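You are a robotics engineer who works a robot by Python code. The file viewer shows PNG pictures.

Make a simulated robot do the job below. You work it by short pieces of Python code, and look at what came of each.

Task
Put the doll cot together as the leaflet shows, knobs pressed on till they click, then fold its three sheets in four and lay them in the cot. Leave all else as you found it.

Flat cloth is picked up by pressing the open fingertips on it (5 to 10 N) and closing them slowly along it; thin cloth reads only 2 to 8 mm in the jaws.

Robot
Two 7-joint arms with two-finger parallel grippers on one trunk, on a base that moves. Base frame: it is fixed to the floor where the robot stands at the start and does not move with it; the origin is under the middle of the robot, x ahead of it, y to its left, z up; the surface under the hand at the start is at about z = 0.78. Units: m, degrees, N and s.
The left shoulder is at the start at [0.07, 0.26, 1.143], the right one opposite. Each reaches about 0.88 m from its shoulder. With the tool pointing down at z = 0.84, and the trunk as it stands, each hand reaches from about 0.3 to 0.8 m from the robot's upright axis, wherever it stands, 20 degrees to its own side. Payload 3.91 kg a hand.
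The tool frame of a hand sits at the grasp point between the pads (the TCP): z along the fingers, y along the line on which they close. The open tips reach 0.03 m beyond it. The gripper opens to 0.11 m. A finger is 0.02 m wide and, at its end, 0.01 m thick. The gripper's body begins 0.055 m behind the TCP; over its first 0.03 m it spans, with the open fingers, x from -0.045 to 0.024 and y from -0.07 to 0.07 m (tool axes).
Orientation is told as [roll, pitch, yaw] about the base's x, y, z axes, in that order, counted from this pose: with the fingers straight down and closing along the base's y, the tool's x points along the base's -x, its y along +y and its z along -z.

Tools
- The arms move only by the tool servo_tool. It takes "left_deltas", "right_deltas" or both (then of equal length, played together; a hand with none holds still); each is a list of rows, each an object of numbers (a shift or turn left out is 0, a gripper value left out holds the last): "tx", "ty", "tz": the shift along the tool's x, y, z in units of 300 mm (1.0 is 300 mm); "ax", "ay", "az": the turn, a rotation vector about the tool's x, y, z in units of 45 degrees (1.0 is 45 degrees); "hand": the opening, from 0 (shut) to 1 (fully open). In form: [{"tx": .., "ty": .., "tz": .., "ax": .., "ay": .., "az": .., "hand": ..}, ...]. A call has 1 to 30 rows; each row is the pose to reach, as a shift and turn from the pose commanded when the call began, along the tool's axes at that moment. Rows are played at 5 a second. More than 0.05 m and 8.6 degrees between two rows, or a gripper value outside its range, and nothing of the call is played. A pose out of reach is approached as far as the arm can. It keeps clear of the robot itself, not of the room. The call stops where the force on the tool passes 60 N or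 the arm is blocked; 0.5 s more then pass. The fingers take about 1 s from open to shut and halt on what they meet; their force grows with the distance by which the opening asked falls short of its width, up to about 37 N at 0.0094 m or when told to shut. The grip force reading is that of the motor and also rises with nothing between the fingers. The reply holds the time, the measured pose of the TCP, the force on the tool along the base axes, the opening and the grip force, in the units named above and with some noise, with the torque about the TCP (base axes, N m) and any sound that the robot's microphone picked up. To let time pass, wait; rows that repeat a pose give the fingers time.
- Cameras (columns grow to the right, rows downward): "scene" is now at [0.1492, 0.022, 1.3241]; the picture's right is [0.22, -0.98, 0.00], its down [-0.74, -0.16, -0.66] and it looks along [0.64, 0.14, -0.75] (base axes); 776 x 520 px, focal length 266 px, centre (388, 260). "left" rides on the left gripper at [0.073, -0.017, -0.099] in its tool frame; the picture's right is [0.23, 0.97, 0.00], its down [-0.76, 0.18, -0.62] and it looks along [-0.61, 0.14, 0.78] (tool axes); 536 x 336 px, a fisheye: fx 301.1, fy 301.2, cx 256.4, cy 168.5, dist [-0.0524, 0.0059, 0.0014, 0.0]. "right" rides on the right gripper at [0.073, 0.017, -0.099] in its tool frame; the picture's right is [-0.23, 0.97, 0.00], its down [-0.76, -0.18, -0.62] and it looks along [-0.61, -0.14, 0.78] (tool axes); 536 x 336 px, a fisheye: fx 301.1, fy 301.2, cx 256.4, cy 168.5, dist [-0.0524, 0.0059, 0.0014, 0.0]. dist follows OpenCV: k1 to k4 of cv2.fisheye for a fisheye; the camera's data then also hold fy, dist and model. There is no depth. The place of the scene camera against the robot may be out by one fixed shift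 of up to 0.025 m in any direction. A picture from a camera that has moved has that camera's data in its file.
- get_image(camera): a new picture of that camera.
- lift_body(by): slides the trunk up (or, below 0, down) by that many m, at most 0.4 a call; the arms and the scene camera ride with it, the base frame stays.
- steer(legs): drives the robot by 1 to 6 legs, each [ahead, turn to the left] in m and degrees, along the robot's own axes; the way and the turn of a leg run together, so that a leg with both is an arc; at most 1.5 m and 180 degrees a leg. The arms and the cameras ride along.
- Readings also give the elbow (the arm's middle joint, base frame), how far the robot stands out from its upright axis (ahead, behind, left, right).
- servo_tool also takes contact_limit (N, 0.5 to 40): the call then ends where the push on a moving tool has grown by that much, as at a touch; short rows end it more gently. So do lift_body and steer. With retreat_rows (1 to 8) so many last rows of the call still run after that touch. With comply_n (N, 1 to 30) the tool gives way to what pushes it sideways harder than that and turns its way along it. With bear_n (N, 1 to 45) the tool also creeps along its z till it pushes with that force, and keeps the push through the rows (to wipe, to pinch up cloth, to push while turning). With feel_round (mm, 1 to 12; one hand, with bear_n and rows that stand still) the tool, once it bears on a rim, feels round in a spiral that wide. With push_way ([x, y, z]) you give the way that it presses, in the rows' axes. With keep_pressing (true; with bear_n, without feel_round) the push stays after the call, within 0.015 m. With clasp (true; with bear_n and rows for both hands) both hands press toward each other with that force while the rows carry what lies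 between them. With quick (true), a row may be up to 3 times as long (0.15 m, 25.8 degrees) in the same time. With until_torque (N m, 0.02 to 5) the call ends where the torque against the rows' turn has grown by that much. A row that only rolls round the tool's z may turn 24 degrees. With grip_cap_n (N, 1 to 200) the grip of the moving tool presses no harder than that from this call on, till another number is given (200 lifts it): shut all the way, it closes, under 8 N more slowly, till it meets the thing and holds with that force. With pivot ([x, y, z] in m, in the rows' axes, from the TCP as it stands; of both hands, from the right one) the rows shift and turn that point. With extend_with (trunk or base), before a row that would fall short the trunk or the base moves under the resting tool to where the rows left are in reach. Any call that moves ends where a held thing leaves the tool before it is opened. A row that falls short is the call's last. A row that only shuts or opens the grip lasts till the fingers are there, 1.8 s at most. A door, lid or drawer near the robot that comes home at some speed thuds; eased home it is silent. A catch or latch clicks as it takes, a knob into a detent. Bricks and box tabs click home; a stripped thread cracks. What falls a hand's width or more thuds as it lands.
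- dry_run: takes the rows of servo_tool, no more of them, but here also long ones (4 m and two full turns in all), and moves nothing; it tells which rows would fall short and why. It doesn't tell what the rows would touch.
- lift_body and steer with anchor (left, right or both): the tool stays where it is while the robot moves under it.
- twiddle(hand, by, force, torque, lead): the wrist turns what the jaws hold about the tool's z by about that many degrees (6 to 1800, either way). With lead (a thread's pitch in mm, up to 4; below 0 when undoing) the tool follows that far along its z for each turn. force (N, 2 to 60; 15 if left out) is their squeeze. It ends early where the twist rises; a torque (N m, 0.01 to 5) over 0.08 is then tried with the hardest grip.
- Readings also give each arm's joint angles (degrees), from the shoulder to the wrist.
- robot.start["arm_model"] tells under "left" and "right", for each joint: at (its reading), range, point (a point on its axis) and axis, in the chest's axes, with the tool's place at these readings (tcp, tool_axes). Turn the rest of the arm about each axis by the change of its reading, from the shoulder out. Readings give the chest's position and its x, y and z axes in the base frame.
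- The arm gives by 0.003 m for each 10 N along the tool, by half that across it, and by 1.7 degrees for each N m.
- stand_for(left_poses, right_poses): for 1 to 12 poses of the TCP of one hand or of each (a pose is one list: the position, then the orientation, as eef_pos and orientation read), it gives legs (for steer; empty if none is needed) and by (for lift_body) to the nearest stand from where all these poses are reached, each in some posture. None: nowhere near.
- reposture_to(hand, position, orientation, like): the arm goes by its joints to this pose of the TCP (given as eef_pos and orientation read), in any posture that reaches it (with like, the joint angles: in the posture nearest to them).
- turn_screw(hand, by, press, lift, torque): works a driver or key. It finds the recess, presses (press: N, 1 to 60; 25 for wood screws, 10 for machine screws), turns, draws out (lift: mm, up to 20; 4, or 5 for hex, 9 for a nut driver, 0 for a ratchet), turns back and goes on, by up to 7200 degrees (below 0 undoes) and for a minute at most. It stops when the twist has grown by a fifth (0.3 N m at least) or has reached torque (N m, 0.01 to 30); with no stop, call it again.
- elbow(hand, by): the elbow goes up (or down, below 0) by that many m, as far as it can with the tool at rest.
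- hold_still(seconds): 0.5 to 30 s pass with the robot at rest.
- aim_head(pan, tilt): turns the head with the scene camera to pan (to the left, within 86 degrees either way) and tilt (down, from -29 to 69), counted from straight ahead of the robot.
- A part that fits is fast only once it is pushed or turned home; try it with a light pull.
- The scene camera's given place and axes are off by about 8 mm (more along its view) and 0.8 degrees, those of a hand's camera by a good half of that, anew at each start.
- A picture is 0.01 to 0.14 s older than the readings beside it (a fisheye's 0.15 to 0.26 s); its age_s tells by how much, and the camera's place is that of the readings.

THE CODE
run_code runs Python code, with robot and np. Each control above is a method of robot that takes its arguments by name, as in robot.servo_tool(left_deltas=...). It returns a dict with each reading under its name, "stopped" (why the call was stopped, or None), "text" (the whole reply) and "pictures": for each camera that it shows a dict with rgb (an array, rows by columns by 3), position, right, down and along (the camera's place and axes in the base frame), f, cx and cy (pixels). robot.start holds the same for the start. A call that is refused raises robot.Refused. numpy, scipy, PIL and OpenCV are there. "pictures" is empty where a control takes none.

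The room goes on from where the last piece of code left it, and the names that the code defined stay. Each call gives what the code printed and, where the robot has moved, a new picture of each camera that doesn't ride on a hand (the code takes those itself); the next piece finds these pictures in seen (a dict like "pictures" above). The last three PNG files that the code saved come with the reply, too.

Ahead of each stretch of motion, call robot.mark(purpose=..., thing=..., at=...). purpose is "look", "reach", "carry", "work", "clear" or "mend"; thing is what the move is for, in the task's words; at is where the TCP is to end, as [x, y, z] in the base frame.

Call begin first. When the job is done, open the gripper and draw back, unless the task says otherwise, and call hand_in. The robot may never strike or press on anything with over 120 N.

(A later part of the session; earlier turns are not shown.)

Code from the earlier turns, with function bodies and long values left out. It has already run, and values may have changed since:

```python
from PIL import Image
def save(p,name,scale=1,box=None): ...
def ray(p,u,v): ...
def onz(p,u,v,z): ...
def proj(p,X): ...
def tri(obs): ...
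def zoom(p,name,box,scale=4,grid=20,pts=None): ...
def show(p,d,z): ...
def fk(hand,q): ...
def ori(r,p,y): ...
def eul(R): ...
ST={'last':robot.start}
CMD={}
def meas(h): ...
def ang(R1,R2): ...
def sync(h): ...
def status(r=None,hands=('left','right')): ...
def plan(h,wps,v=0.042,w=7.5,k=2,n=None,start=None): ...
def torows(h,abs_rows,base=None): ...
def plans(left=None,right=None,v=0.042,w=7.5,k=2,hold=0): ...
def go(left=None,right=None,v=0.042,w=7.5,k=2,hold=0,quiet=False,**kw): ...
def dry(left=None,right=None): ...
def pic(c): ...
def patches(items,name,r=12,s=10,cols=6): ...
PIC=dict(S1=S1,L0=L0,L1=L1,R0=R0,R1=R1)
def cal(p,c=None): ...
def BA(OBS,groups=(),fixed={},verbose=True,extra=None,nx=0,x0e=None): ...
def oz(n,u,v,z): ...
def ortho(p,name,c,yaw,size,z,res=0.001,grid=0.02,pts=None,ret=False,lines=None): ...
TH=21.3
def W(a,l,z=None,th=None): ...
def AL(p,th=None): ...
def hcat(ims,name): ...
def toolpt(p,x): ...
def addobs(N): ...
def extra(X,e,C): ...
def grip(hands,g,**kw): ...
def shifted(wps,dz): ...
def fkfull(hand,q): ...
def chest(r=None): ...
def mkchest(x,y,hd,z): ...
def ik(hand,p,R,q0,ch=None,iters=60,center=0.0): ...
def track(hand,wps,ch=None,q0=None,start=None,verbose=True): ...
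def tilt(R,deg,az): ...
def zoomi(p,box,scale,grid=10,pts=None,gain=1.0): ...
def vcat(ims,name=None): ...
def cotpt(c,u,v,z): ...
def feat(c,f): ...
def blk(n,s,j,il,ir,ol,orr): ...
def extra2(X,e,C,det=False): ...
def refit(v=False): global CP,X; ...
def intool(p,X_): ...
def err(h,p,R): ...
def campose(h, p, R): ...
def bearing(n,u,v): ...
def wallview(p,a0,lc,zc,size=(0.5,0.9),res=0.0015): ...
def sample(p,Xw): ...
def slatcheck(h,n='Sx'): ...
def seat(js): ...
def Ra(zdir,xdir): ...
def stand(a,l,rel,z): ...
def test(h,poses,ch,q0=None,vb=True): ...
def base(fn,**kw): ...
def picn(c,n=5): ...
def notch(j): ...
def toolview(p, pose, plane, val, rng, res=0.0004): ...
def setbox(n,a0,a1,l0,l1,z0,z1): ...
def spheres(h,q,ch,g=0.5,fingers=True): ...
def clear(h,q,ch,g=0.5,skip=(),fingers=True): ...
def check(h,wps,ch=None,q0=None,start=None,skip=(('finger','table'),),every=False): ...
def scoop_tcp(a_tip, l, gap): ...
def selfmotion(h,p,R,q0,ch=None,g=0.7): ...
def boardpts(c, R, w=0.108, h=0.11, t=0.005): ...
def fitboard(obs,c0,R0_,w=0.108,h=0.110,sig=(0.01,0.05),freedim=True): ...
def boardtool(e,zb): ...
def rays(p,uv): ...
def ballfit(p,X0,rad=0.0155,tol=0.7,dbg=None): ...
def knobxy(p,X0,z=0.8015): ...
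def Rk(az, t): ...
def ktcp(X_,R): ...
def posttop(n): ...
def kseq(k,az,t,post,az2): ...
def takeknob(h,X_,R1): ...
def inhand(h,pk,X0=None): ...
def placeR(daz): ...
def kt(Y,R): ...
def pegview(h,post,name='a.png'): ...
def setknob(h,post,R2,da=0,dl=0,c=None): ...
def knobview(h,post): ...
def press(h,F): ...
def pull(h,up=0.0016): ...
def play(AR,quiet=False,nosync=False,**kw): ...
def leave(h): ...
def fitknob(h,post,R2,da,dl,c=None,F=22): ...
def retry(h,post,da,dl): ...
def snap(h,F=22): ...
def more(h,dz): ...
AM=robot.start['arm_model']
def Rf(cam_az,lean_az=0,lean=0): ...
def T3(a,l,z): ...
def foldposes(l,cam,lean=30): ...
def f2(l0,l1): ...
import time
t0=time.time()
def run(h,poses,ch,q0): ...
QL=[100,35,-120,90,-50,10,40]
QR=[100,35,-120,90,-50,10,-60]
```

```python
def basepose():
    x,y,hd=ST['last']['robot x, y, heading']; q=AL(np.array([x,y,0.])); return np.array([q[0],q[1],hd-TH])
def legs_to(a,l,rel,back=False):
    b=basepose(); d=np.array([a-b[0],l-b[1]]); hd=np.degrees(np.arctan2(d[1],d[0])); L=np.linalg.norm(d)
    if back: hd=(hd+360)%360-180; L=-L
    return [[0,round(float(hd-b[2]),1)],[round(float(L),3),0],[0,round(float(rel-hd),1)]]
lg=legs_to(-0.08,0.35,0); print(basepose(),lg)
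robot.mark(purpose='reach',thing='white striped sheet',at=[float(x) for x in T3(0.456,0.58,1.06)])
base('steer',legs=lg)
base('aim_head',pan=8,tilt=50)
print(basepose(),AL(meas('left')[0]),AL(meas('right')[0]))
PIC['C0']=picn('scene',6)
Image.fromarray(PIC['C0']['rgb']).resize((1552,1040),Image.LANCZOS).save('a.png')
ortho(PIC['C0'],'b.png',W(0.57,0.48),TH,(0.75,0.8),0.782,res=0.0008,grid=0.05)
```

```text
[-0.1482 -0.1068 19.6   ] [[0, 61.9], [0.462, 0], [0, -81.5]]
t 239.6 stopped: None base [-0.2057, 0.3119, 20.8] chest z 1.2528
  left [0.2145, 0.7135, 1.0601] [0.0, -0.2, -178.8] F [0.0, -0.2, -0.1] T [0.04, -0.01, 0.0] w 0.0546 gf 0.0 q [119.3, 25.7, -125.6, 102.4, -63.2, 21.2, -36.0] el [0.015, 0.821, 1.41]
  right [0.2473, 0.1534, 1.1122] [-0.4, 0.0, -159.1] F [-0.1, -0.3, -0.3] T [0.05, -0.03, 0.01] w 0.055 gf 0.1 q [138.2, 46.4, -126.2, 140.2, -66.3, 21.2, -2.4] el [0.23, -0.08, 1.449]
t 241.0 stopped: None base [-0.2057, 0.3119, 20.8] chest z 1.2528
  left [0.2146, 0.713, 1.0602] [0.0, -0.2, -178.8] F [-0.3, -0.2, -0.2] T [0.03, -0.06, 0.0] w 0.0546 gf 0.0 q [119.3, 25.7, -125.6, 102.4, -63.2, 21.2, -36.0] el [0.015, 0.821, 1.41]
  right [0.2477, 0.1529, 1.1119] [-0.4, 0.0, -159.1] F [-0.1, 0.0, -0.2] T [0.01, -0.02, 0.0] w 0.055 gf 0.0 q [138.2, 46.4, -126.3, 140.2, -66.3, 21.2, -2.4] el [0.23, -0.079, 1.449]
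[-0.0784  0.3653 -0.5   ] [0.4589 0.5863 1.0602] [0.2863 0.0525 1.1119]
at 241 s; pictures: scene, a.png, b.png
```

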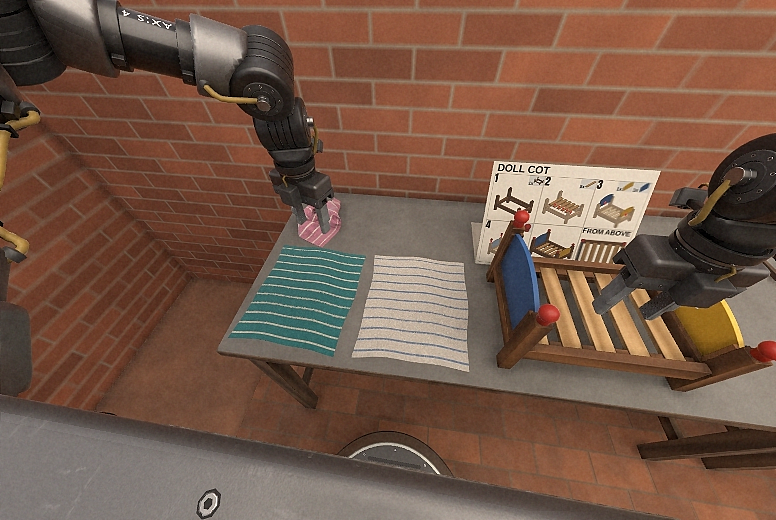

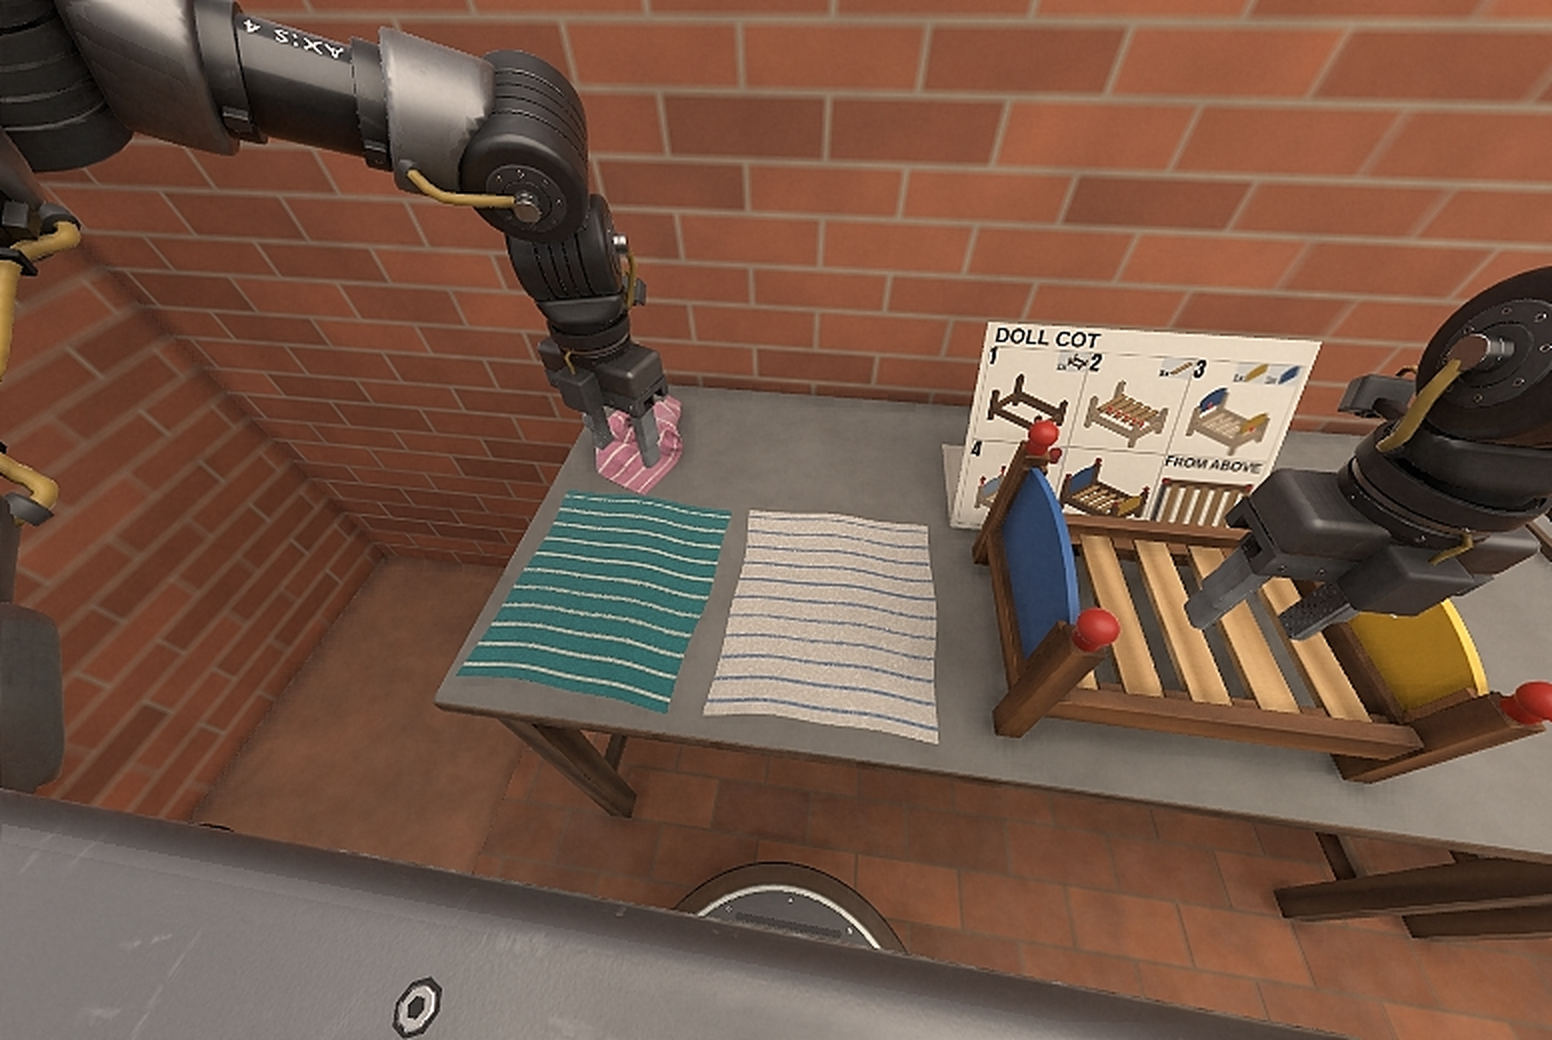

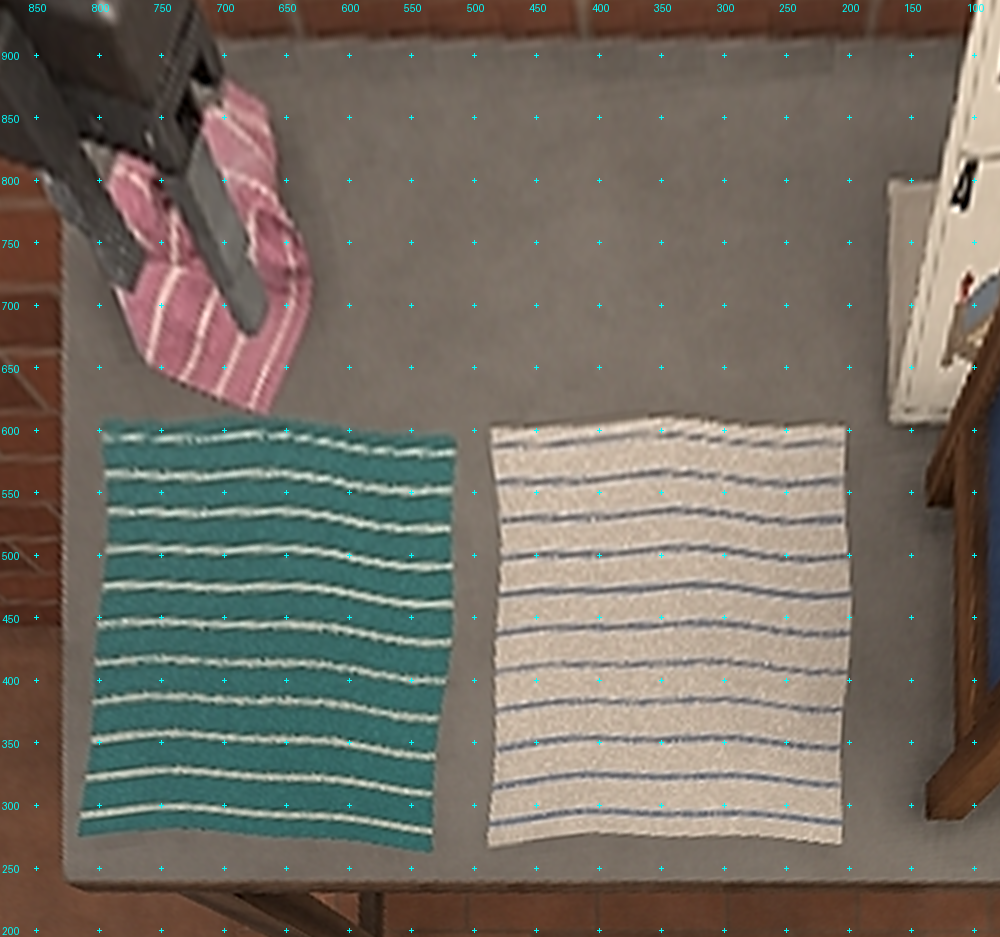

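```python
PIC['CL0']=picn('left',3);PIC['CR0']=picn('right',3)
Image.fromarray(np.hstack([PIC['CL0']['rgb'],PIC['CR0']['rgb']])).resize((1608,504),Image.LANCZOS).save('a.png')
for h in('left','right'): sync(h)
g0=0.04/0.11
def arc(a0,a1,l0,l1,z0,z1,H,cam,lean_az,lean,n=8):
    out=[]
    for t in np.linspace(0,1,n+1)[1:]:
        s=(1-np.cos(np.pi*t))/2; s=0.5*s+0.5*t
        out.append((T3(a0+(a1-a0)*s,l0+(l1-l0)*s,z0+(z1-z0)*t+H*np.sin(np.pi*t)),Rf(cam,lean_az,lean*t),None))
    return out
wr=[(T3(0.40,0.21,1.11),Rf(35),g0),(T3(0.50,0.24,1.0),Rf(80),g0),(T3(0.57,0.222,0.87),Rf(90),g0),(T3(0.57,0.222,0.811),Rf(90),g0)]
check('right',wr+arc(0.57,0.33,0.222,0.224,0.811,0.82,0.10,90,180,30))
for cam in(90,-90):
    wl=[(T3(0.57,0.469,0.87),Rf(cam),g0),(T3(0.57,0.469,0.811),Rf(cam),g0)]
    check('left',wl+arc(0.57,0.33,0.469,0.472,0.811,0.82,0.10,cam,180,30))
```

```text
right min clearance ((0.034, 'j6', 'FL'), 16) worst ik 0.0 end (0.036, 'block', 'NL') [  81.    5. -130.  122.  -76.  -55.  -56.]
left min clearance ((0.06, 'house', 'table'), 25) worst ik 0.0 end (0.06, 'house', 'table') [  80.    1. -129.  120.  -80.  -53.  130.]
left min clearance ((0.06, 'house', 'table'), 20) worst ik 0.0 end (0.06, 'house', 'table') [  82.   -0. -132.  120.  -78.  -53.  -50.]
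at 241 s; pictures: a.png
```

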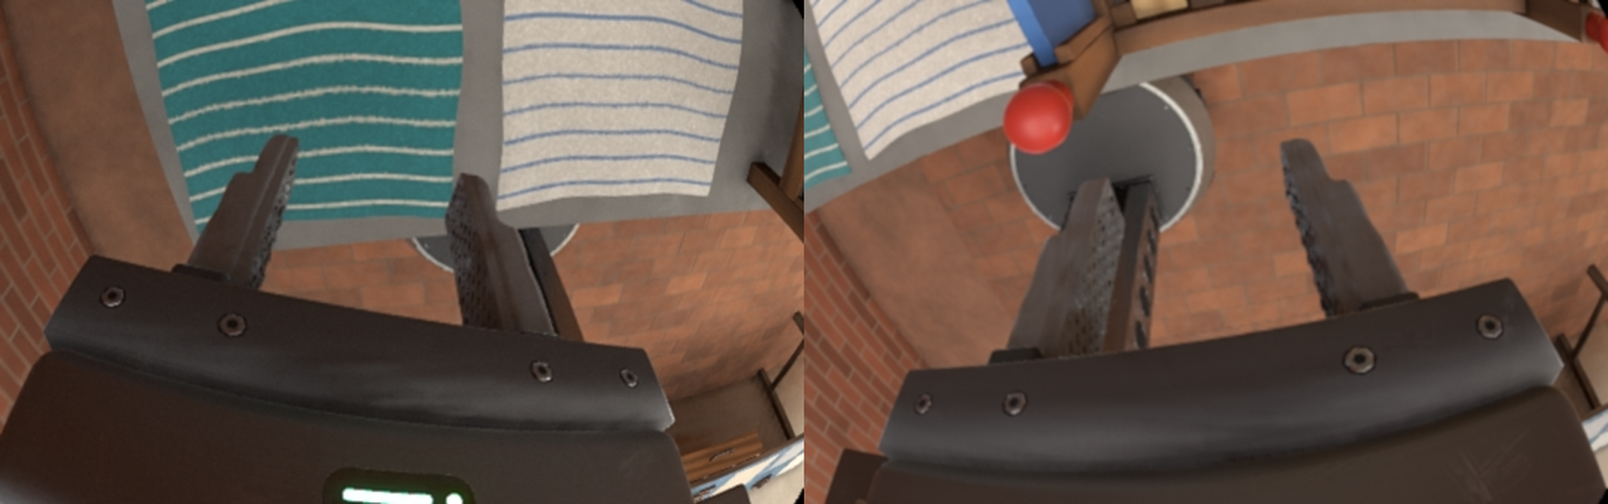

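```python
def shots(tag,n=3,hands=('left','right'),name='a.png',scale=1.5):
    ims=[]
    for h in hands:
        PIC[h[0].upper()+tag]=picn(h,n); ims.append(PIC[h[0].upper()+tag]['rgb'])
    im=np.hstack(ims); Image.fromarray(im).resize((int(im.shape[1]*scale),int(im.shape[0]*scale)),Image.LANCZOS).save(name)
def top(tag,c=(0.55,0.48),size=(0.7,0.76),z=0.784,res=0.0008,name='b.png',grid=0.05):
    PIC['S'+tag]=picn('scene',6); ortho(PIC['S'+tag],name,W(*c),TH,size,z,res=res,grid=grid)
def L3(p): return [float(x) for x in p]
robot.mark(purpose='reach',thing='white striped sheet',at=L3(T3(0.571,0.222,0.812)))
wr=[(T3(0.40,0.21,1.11),Rf(35),g0),(T3(0.50,0.24,1.0),Rf(80),g0),(T3(0.571,0.222,0.87),Rf(90),g0),(T3(0.571,0.222,0.818),Rf(90),g0,0.025)]
wl=[(T3(0.571,0.469,0.87),Rf(90),g0),(T3(0.571,0.469,0.818),Rf(90),g0,0.025)]
go(left=wl,right=wr)
print(AL(meas('left')[0]),AL(meas('right')[0]))
shots('w1',scale=1.7)
```

```text
t 245.3 stopped: None base [-0.2057, 0.3119, 20.8] chest z 1.2527
  left [0.3615, 0.645, 0.8179] [0.0, 0.0, -68.6] F [-0.3, -0.2, 0.0] T [0.03, -0.05, 0.01] w 0.0398 gf 0.1 q [79.3, -6.5, -123.5, 29.6, -63.2, 21.4, 45.2] el [0.133, 0.642, 1.167]
  right [0.4511, 0.4142, 0.8176] [-0.2, 0.0, -68.6] F [-0.2, -0.2, 0.2] T [0.03, -0.03, 0.0] w 0.0402 gf 0.1 q [81.6, -4.0, -130.3, 36.0, -57.5, 25.3, -130.3] el [0.28, 0.2671, 1.178]
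  >> left joints allow a turn about the tool's z of: [240.0, -140.0] | right joints allow a turn about the tool's z of: [320.0, -60.0]
[0.5711 0.4696 0.8179] [0.5707 0.222  0.8176]
at 245 s; pictures: scene, a.png
```

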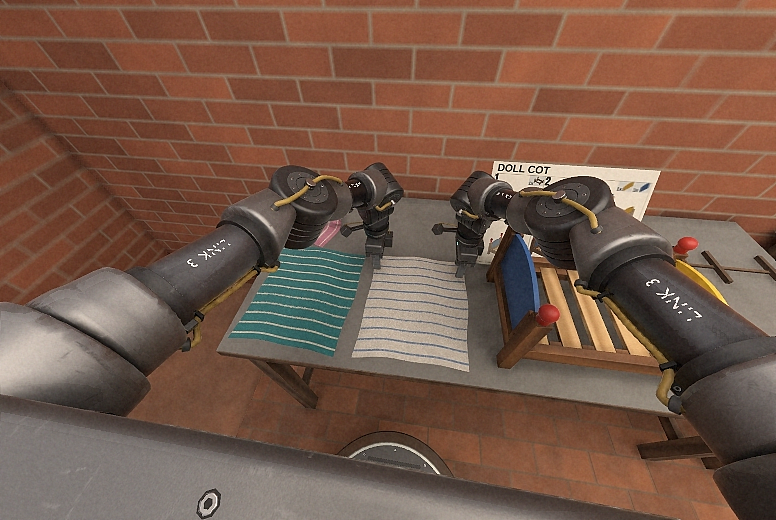

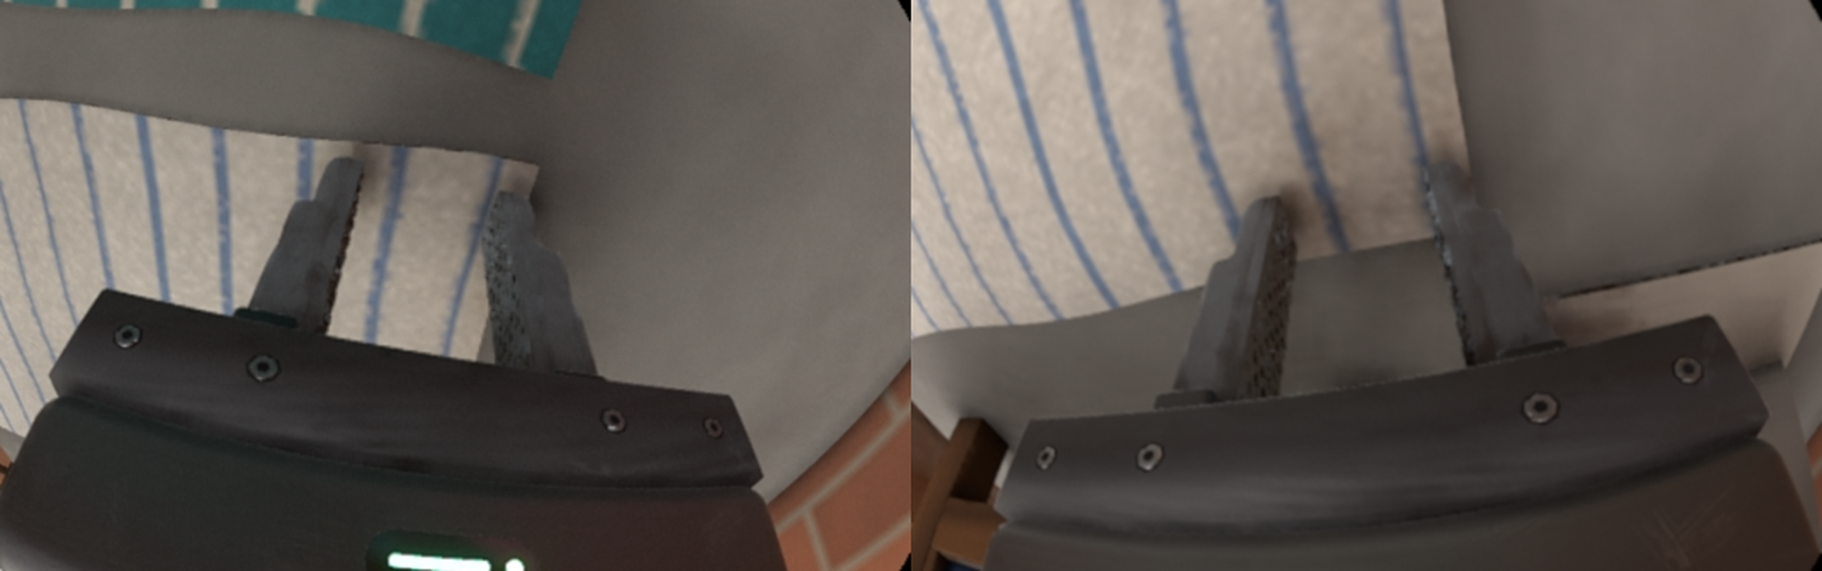

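```python
def pinch(hands,F=7,still=6,n=8,hold=2,**kw):
    AR={}
    for h in hands:
        p,R,g=CMD[h]
        AR[h]=[(p,R,g)]*still+[(p,R,g*(1-(i+1)/n)) for i in range(n)]+[(p,R,0.)]*hold
    return play(AR,bear_n=F,**kw)
robot.mark(purpose='work',thing='white striped sheet',at=L3(T3(0.571,0.222,0.81)))
r=pinch(['left','right'])
print(AL(meas('left')[0]),AL(meas('right')[0]))
shots('w2',scale=1.7); top('w2',c=(0.45,0.35),size=(0.45,0.45),res=0.0006)
```

```text
t 255.1 stopped: None base [-0.2057, 0.3119, 20.8] chest z 1.2528
  left [0.3621, 0.6444, 0.8118] [0.4, 0.0, -68.9] F [1.3, -0.4, 7.2] T [0.0, -0.13, 0.01] w 0.0023 gf 37.0 q [78.1, -7.5, -124.6, 27.1, -62.4, 22.2, 44.4] el [0.133, 0.634, 1.159]
  right [0.4518, 0.415, 0.8118] [0.3, 0.2, -68.7] F [0.6, 1.3, 7.6] T [0.05, -0.01, 0.0] w 0.0023 gf 36.8 q [80.7, -4.4, -131.0, 34.6, -56.3, 25.7, -130.3] el [0.278, 0.269, 1.172]
  >> left joints allow a turn about the tool's z of: [240.0, -130.0] | right joints allow a turn about the tool's z of: [320.0, -50.0]
[0.5714 0.4688 0.8118] [0.5717 0.2225 0.8118]
at 255 s; pictures: scene, a.png, b.png
```

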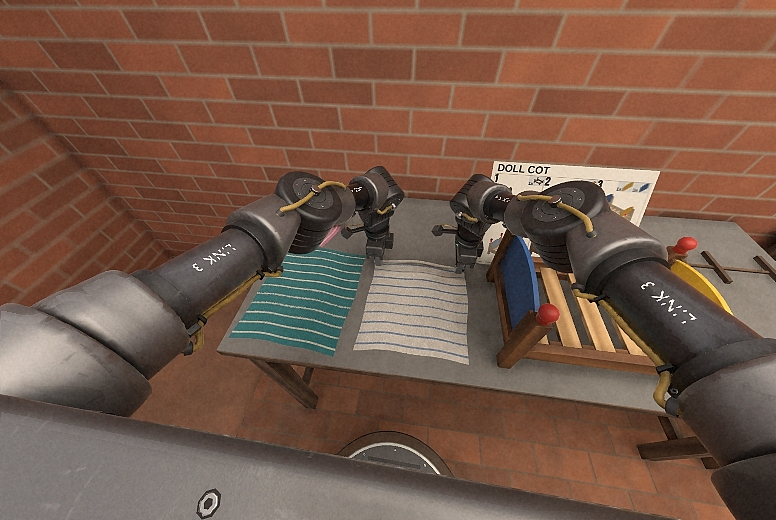

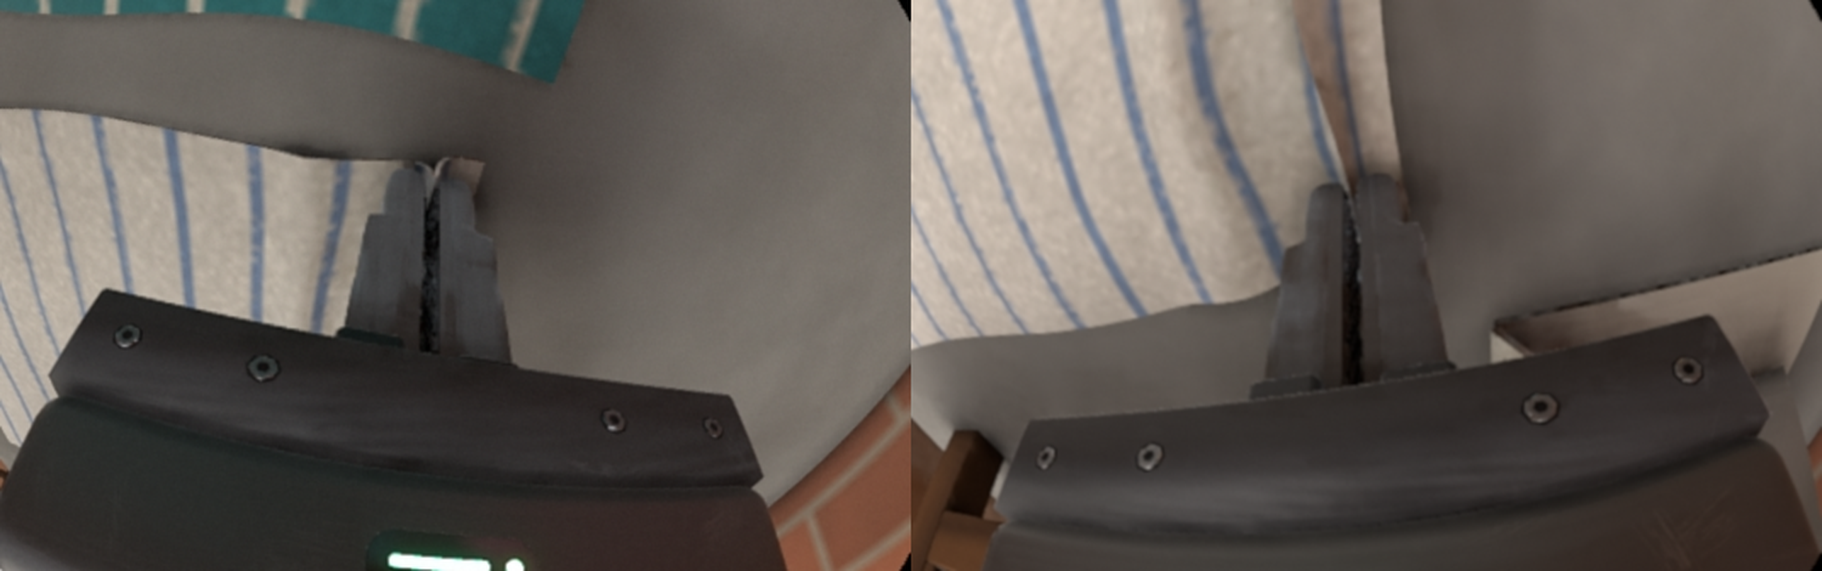

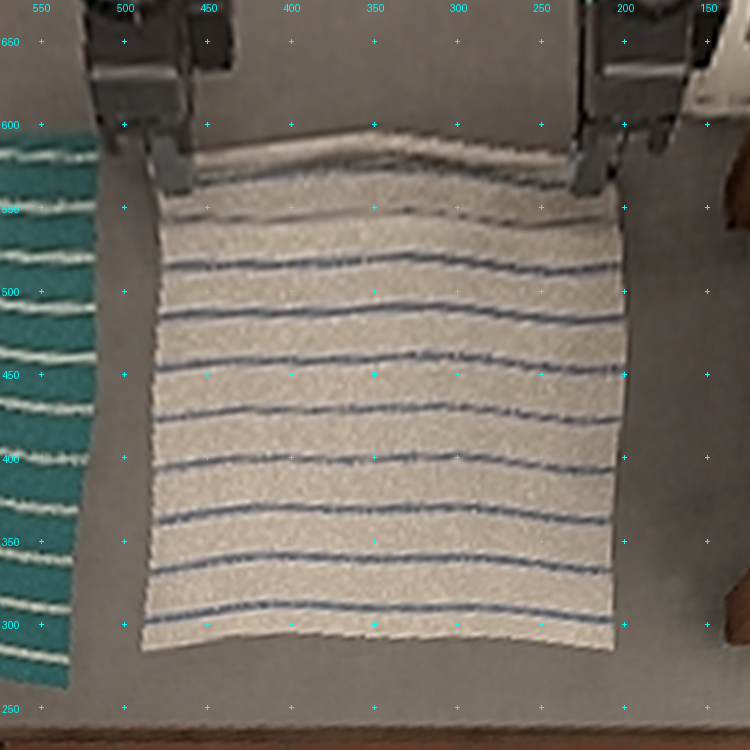

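```python
def tipwp(a,l,z,R,g=None,v=None):
    p=T3(a,l,z)-0.03*R[:,2]
    return (p,R,g) if v is None else (p,R,g,v)
def tip(h):
    p,R=meas(h); return AL(p+0.03*R[:,2])
def foldarc(p0,p1,H,cam,lean_az,lean,n=8,lean0=0):
    """tips from p0 to p1 (a,l,z) over a rounded peak of height H"""
    out=[];p0=np.array(p0,float);p1=np.array(p1,float)
    for t in np.linspace(0,1,n+1)[1:]:
        q=p0+(p1-p0)*t; q[2]+=H*(0.6*np.sin(np.pi*t)+0.4*(1-abs(2*t-1)))
        out.append(tipwp(*q,Rf(cam,lean_az,lean0+(lean-lean0)*t)))
    return out
robot.mark(purpose='work',thing='white striped sheet',at=L3(T3(0.325,0.224,0.835)))
wr=foldarc((0.571,0.2225,0.783),(0.345,0.2245,0.808),0.085,90,180,30)
wl=foldarc((0.571,0.469,0.783),(0.345,0.471,0.808),0.085,90,180,30)
go(left=wl,right=wr,v=0.024)
print(tip('left'),tip('right'))
shots('w3',scale=1.7); top('w3',c=(0.42,0.35),size=(0.45,0.45),res=0.0006)
```

```text
t 258.8 stopped: None base [-0.2057, 0.3119, 20.8] chest z 1.2525
  left [0.1361, 0.5572, 0.8325] [29.4, -0.1, -68.5] F [-0.3, -0.8, -0.1] T [0.07, -0.02, 0.05] w 0.0023 gf 36.9 q [85.0, -2.4, -133.2, 122.4, -76.0, -50.1, 133.0] el [0.133, 0.673, 1.199]
  right [0.2254, 0.3282, 0.8316] [29.7, -0.4, -68.6] F [-1.0, 0.3, 0.4] T [-0.06, -0.08, -0.06] w 0.0023 gf 36.9 q [84.2, 2.4, -132.8, 123.9, -75.5, -53.1, -52.3] el [0.301, 0.229, 1.193]
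  >> left joints allow a turn about the tool's z of: [300.0, -40.0] | right joints allow a turn about the tool's z of: [220.0, -120.0]
[0.3439 0.4697 0.8064] [0.3441 0.2237 0.8055]
at 259 s; pictures: scene, a.png, b.png
```

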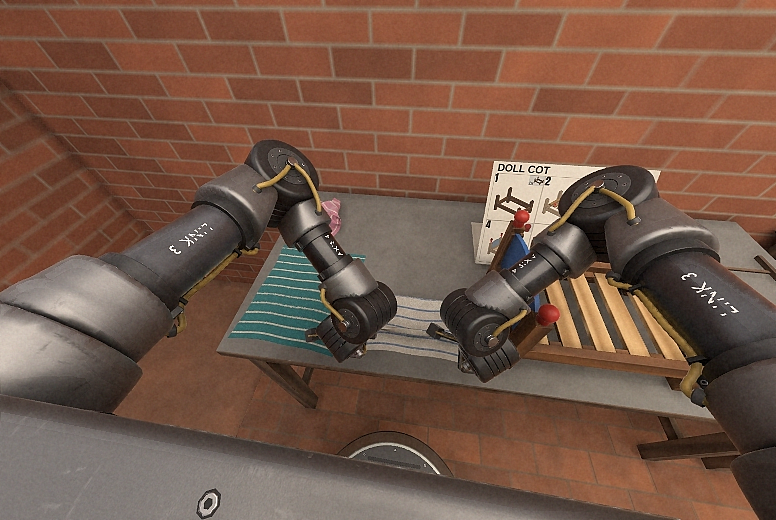

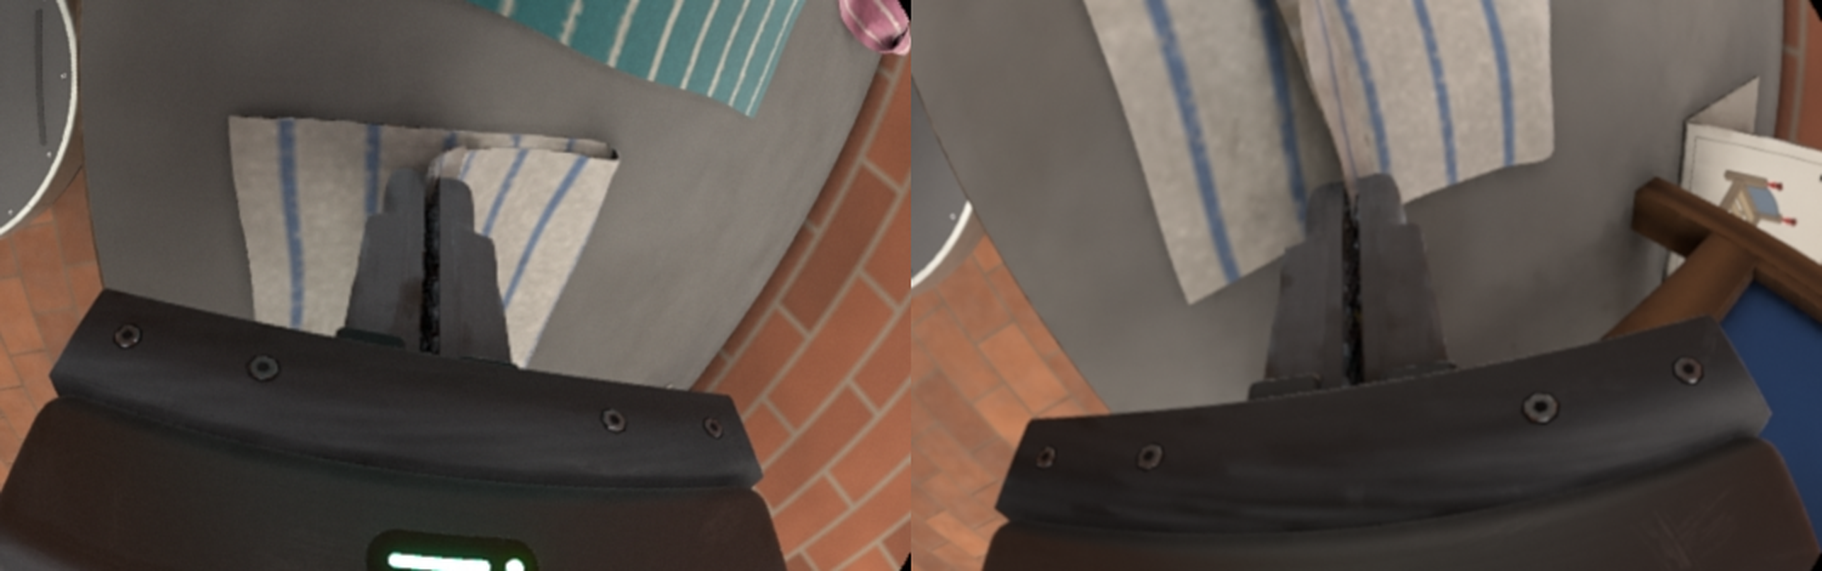

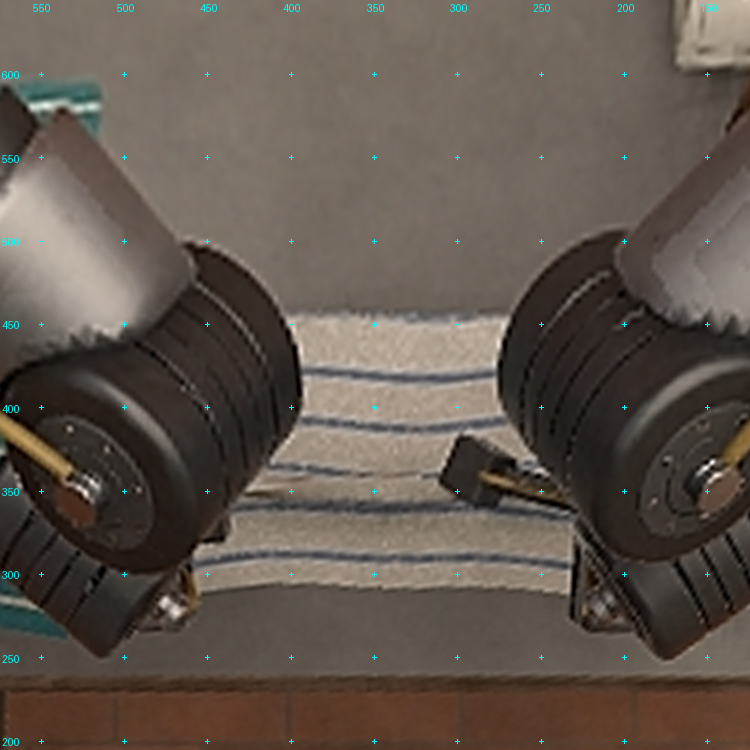

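```python
def crop(p,box,s): 
    im=Image.fromarray(PIC[p]['rgb']).crop(box); return im.resize((im.width*s,im.height*s),Image.BICUBIC)
PIC['Rw3']=picn('right',8);PIC['Lw3']=picn('left',8);PIC['Sw3']=picn('scene',10)
a=crop('Rw3',(150,0,400,180),4);b=crop('Lw3',(180,50,400,230),4)
Image.fromarray(np.hstack([np.array(a),np.array(b)])).save('a.png')
crop('Sw3',(360,285,480,375),9).save('b.png')
```

```text
at 259 s; pictures: a.png, b.png
```

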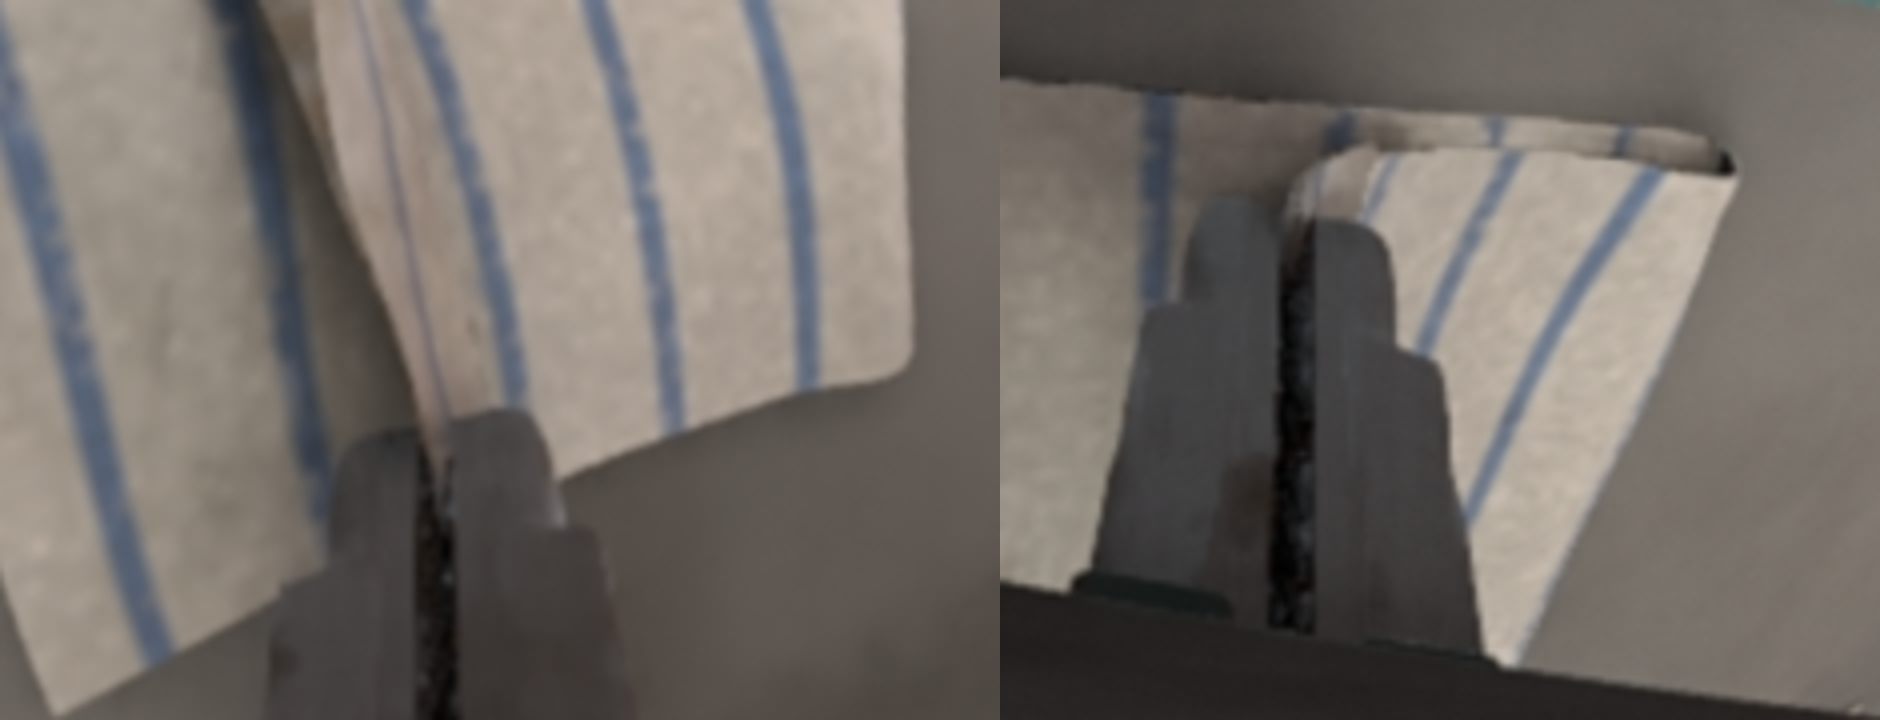

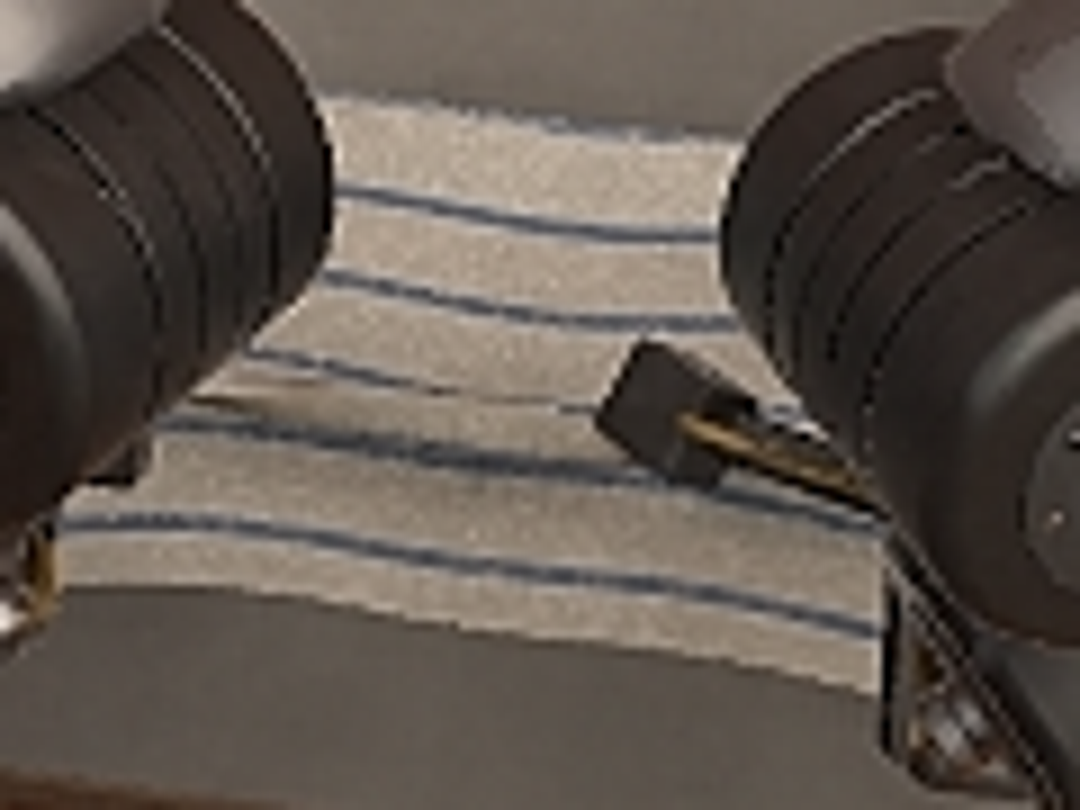

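```python
robot.mark(purpose='clear',thing='white striped sheet',at=L3(T3(0.30,0.224,0.90)))
def rel(l): 
    R=Rf(90,180,30)
    return [tipwp(0.339,l,0.796,R,0.0,0.012),tipwp(0.335,l,0.7965,R,0.2,0.002),tipwp(0.295,l,0.798,Rf(90,180,28),0.22,0.018),tipwp(0.29,l,0.86,Rf(90,180,10),0.36,0.03)]
check('right',rel(0.2245));check('left',rel(0.471))
go(left=rel(0.471),right=rel(0.2245),k=1)
shots('w4',scale=1.7); top('w4',c=(0.42,0.35),size=(0.45,0.45),res=0.0006)
```

```text
right min clearance ((0.036, 'block', 'NL'), 0) worst ik 0.0 end (0.04, 'block', 'NL') [  94.   10. -123.  133.  -68.  -27.  -61.]
left min clearance ((0.062, 'house', 'table'), 2) worst ik 0.0 end (0.151, 'house', 'table') [  94.    6. -122.  131.  -68.  -26.  123.]
t 261.1 stopped: None base [-0.2058, 0.3119, 20.8] chest z 1.2546
  left [0.0945, 0.5418, 0.8882] [9.4, 0.0, -68.5] F [-0.3, -0.3, -0.2] T [0.04, -0.05, 0.02] w 0.0398 gf 0.0 q [94.5, 5.1, -123.7, 130.4, -65.9, -25.2, 122.2] el [0.121, 0.719, 1.267]
  right [0.1837, 0.3129, 0.8877] [9.6, -0.1, -68.6] F [-0.5, 0.2, -0.2] T [-0.02, -0.08, -0.02] w 0.0398 gf 0.1 q [94.7, 9.0, -125.1, 132.0, -65.0, -27.0, -62.3] el [0.318, 0.192, 1.268]
  >> left joints allow a turn about the tool's z of: [290.0, -50.0] | right joints allow a turn about the tool's z of: [230.0, -110.0]
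at 261 s; pictures: scene, a.png, b.png
```

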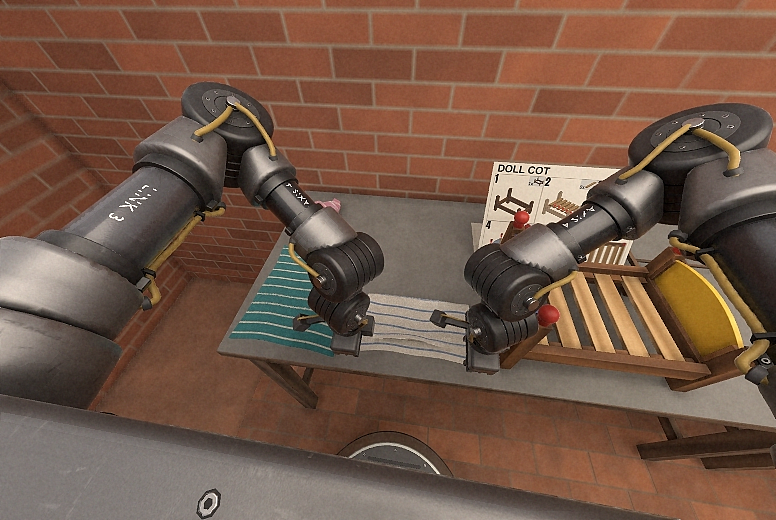

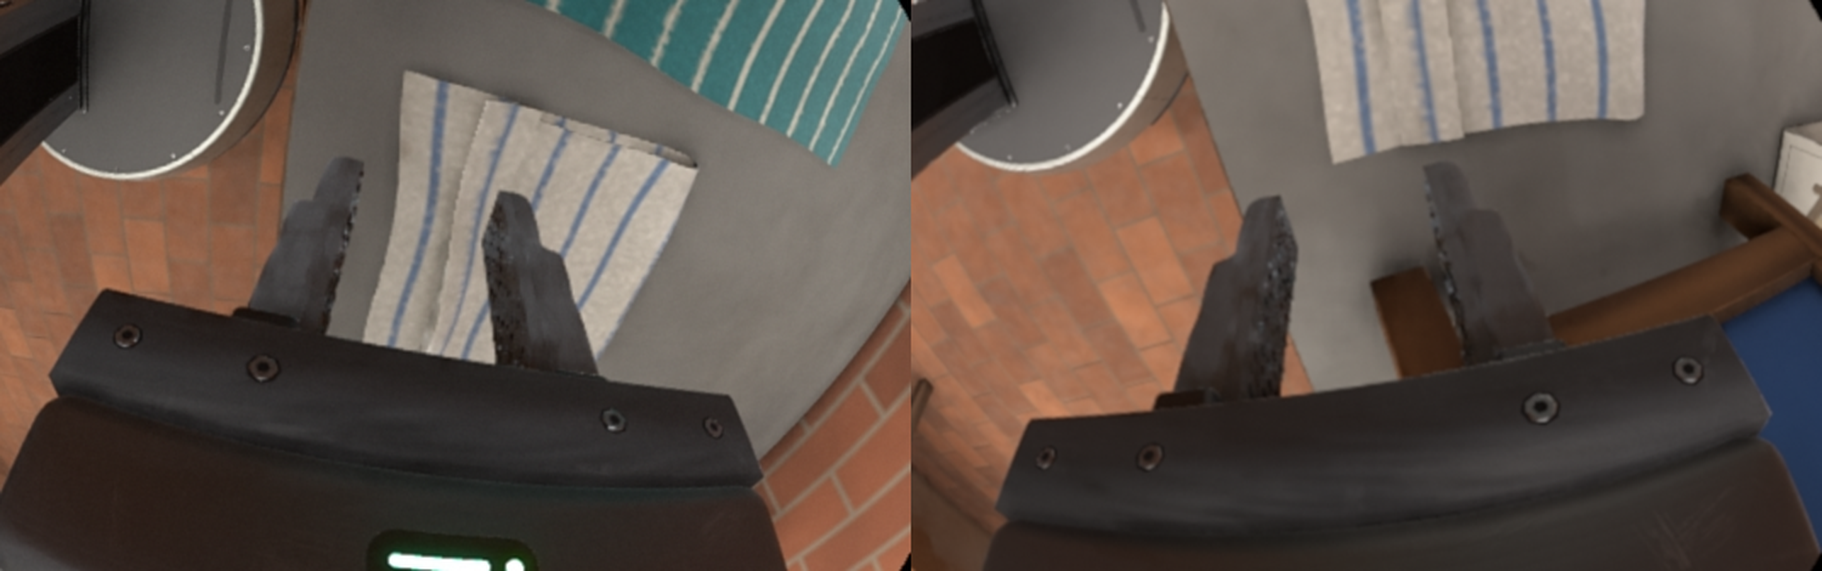

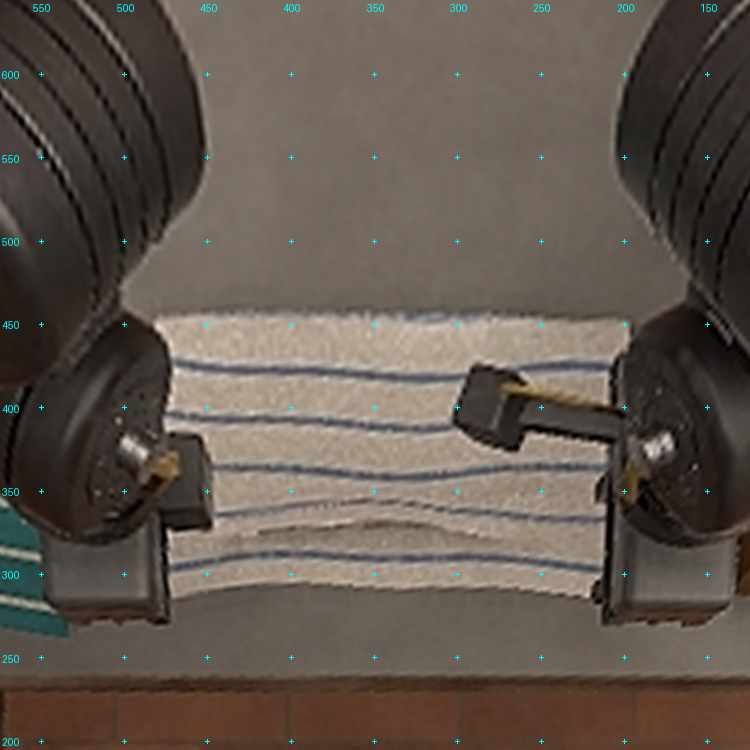

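```python
PIC['Rw4']=picn('right',8);PIC['Lw4']=picn('left',8)
a=ortho(PIC['Lw4'],None,W(0.365,0.43),TH,(0.2,0.16),0.784,res=0.00025,grid=0.02)
b=ortho(PIC['Rw4'],None,W(0.365,0.25),TH,(0.2,0.16),0.784,res=0.00025,grid=0.02)
Image.fromarray(np.hstack([np.array(a),np.array(b)])).save('a.png')
a=crop('Lw4',(200,30,420,220),4);b=crop('Rw4',(220,0,440,190),4)
Image.fromarray(np.hstack([np.array(a),np.array(b)])).save('b.png')
```

```text
at 261 s; pictures: a.png, b.png
```

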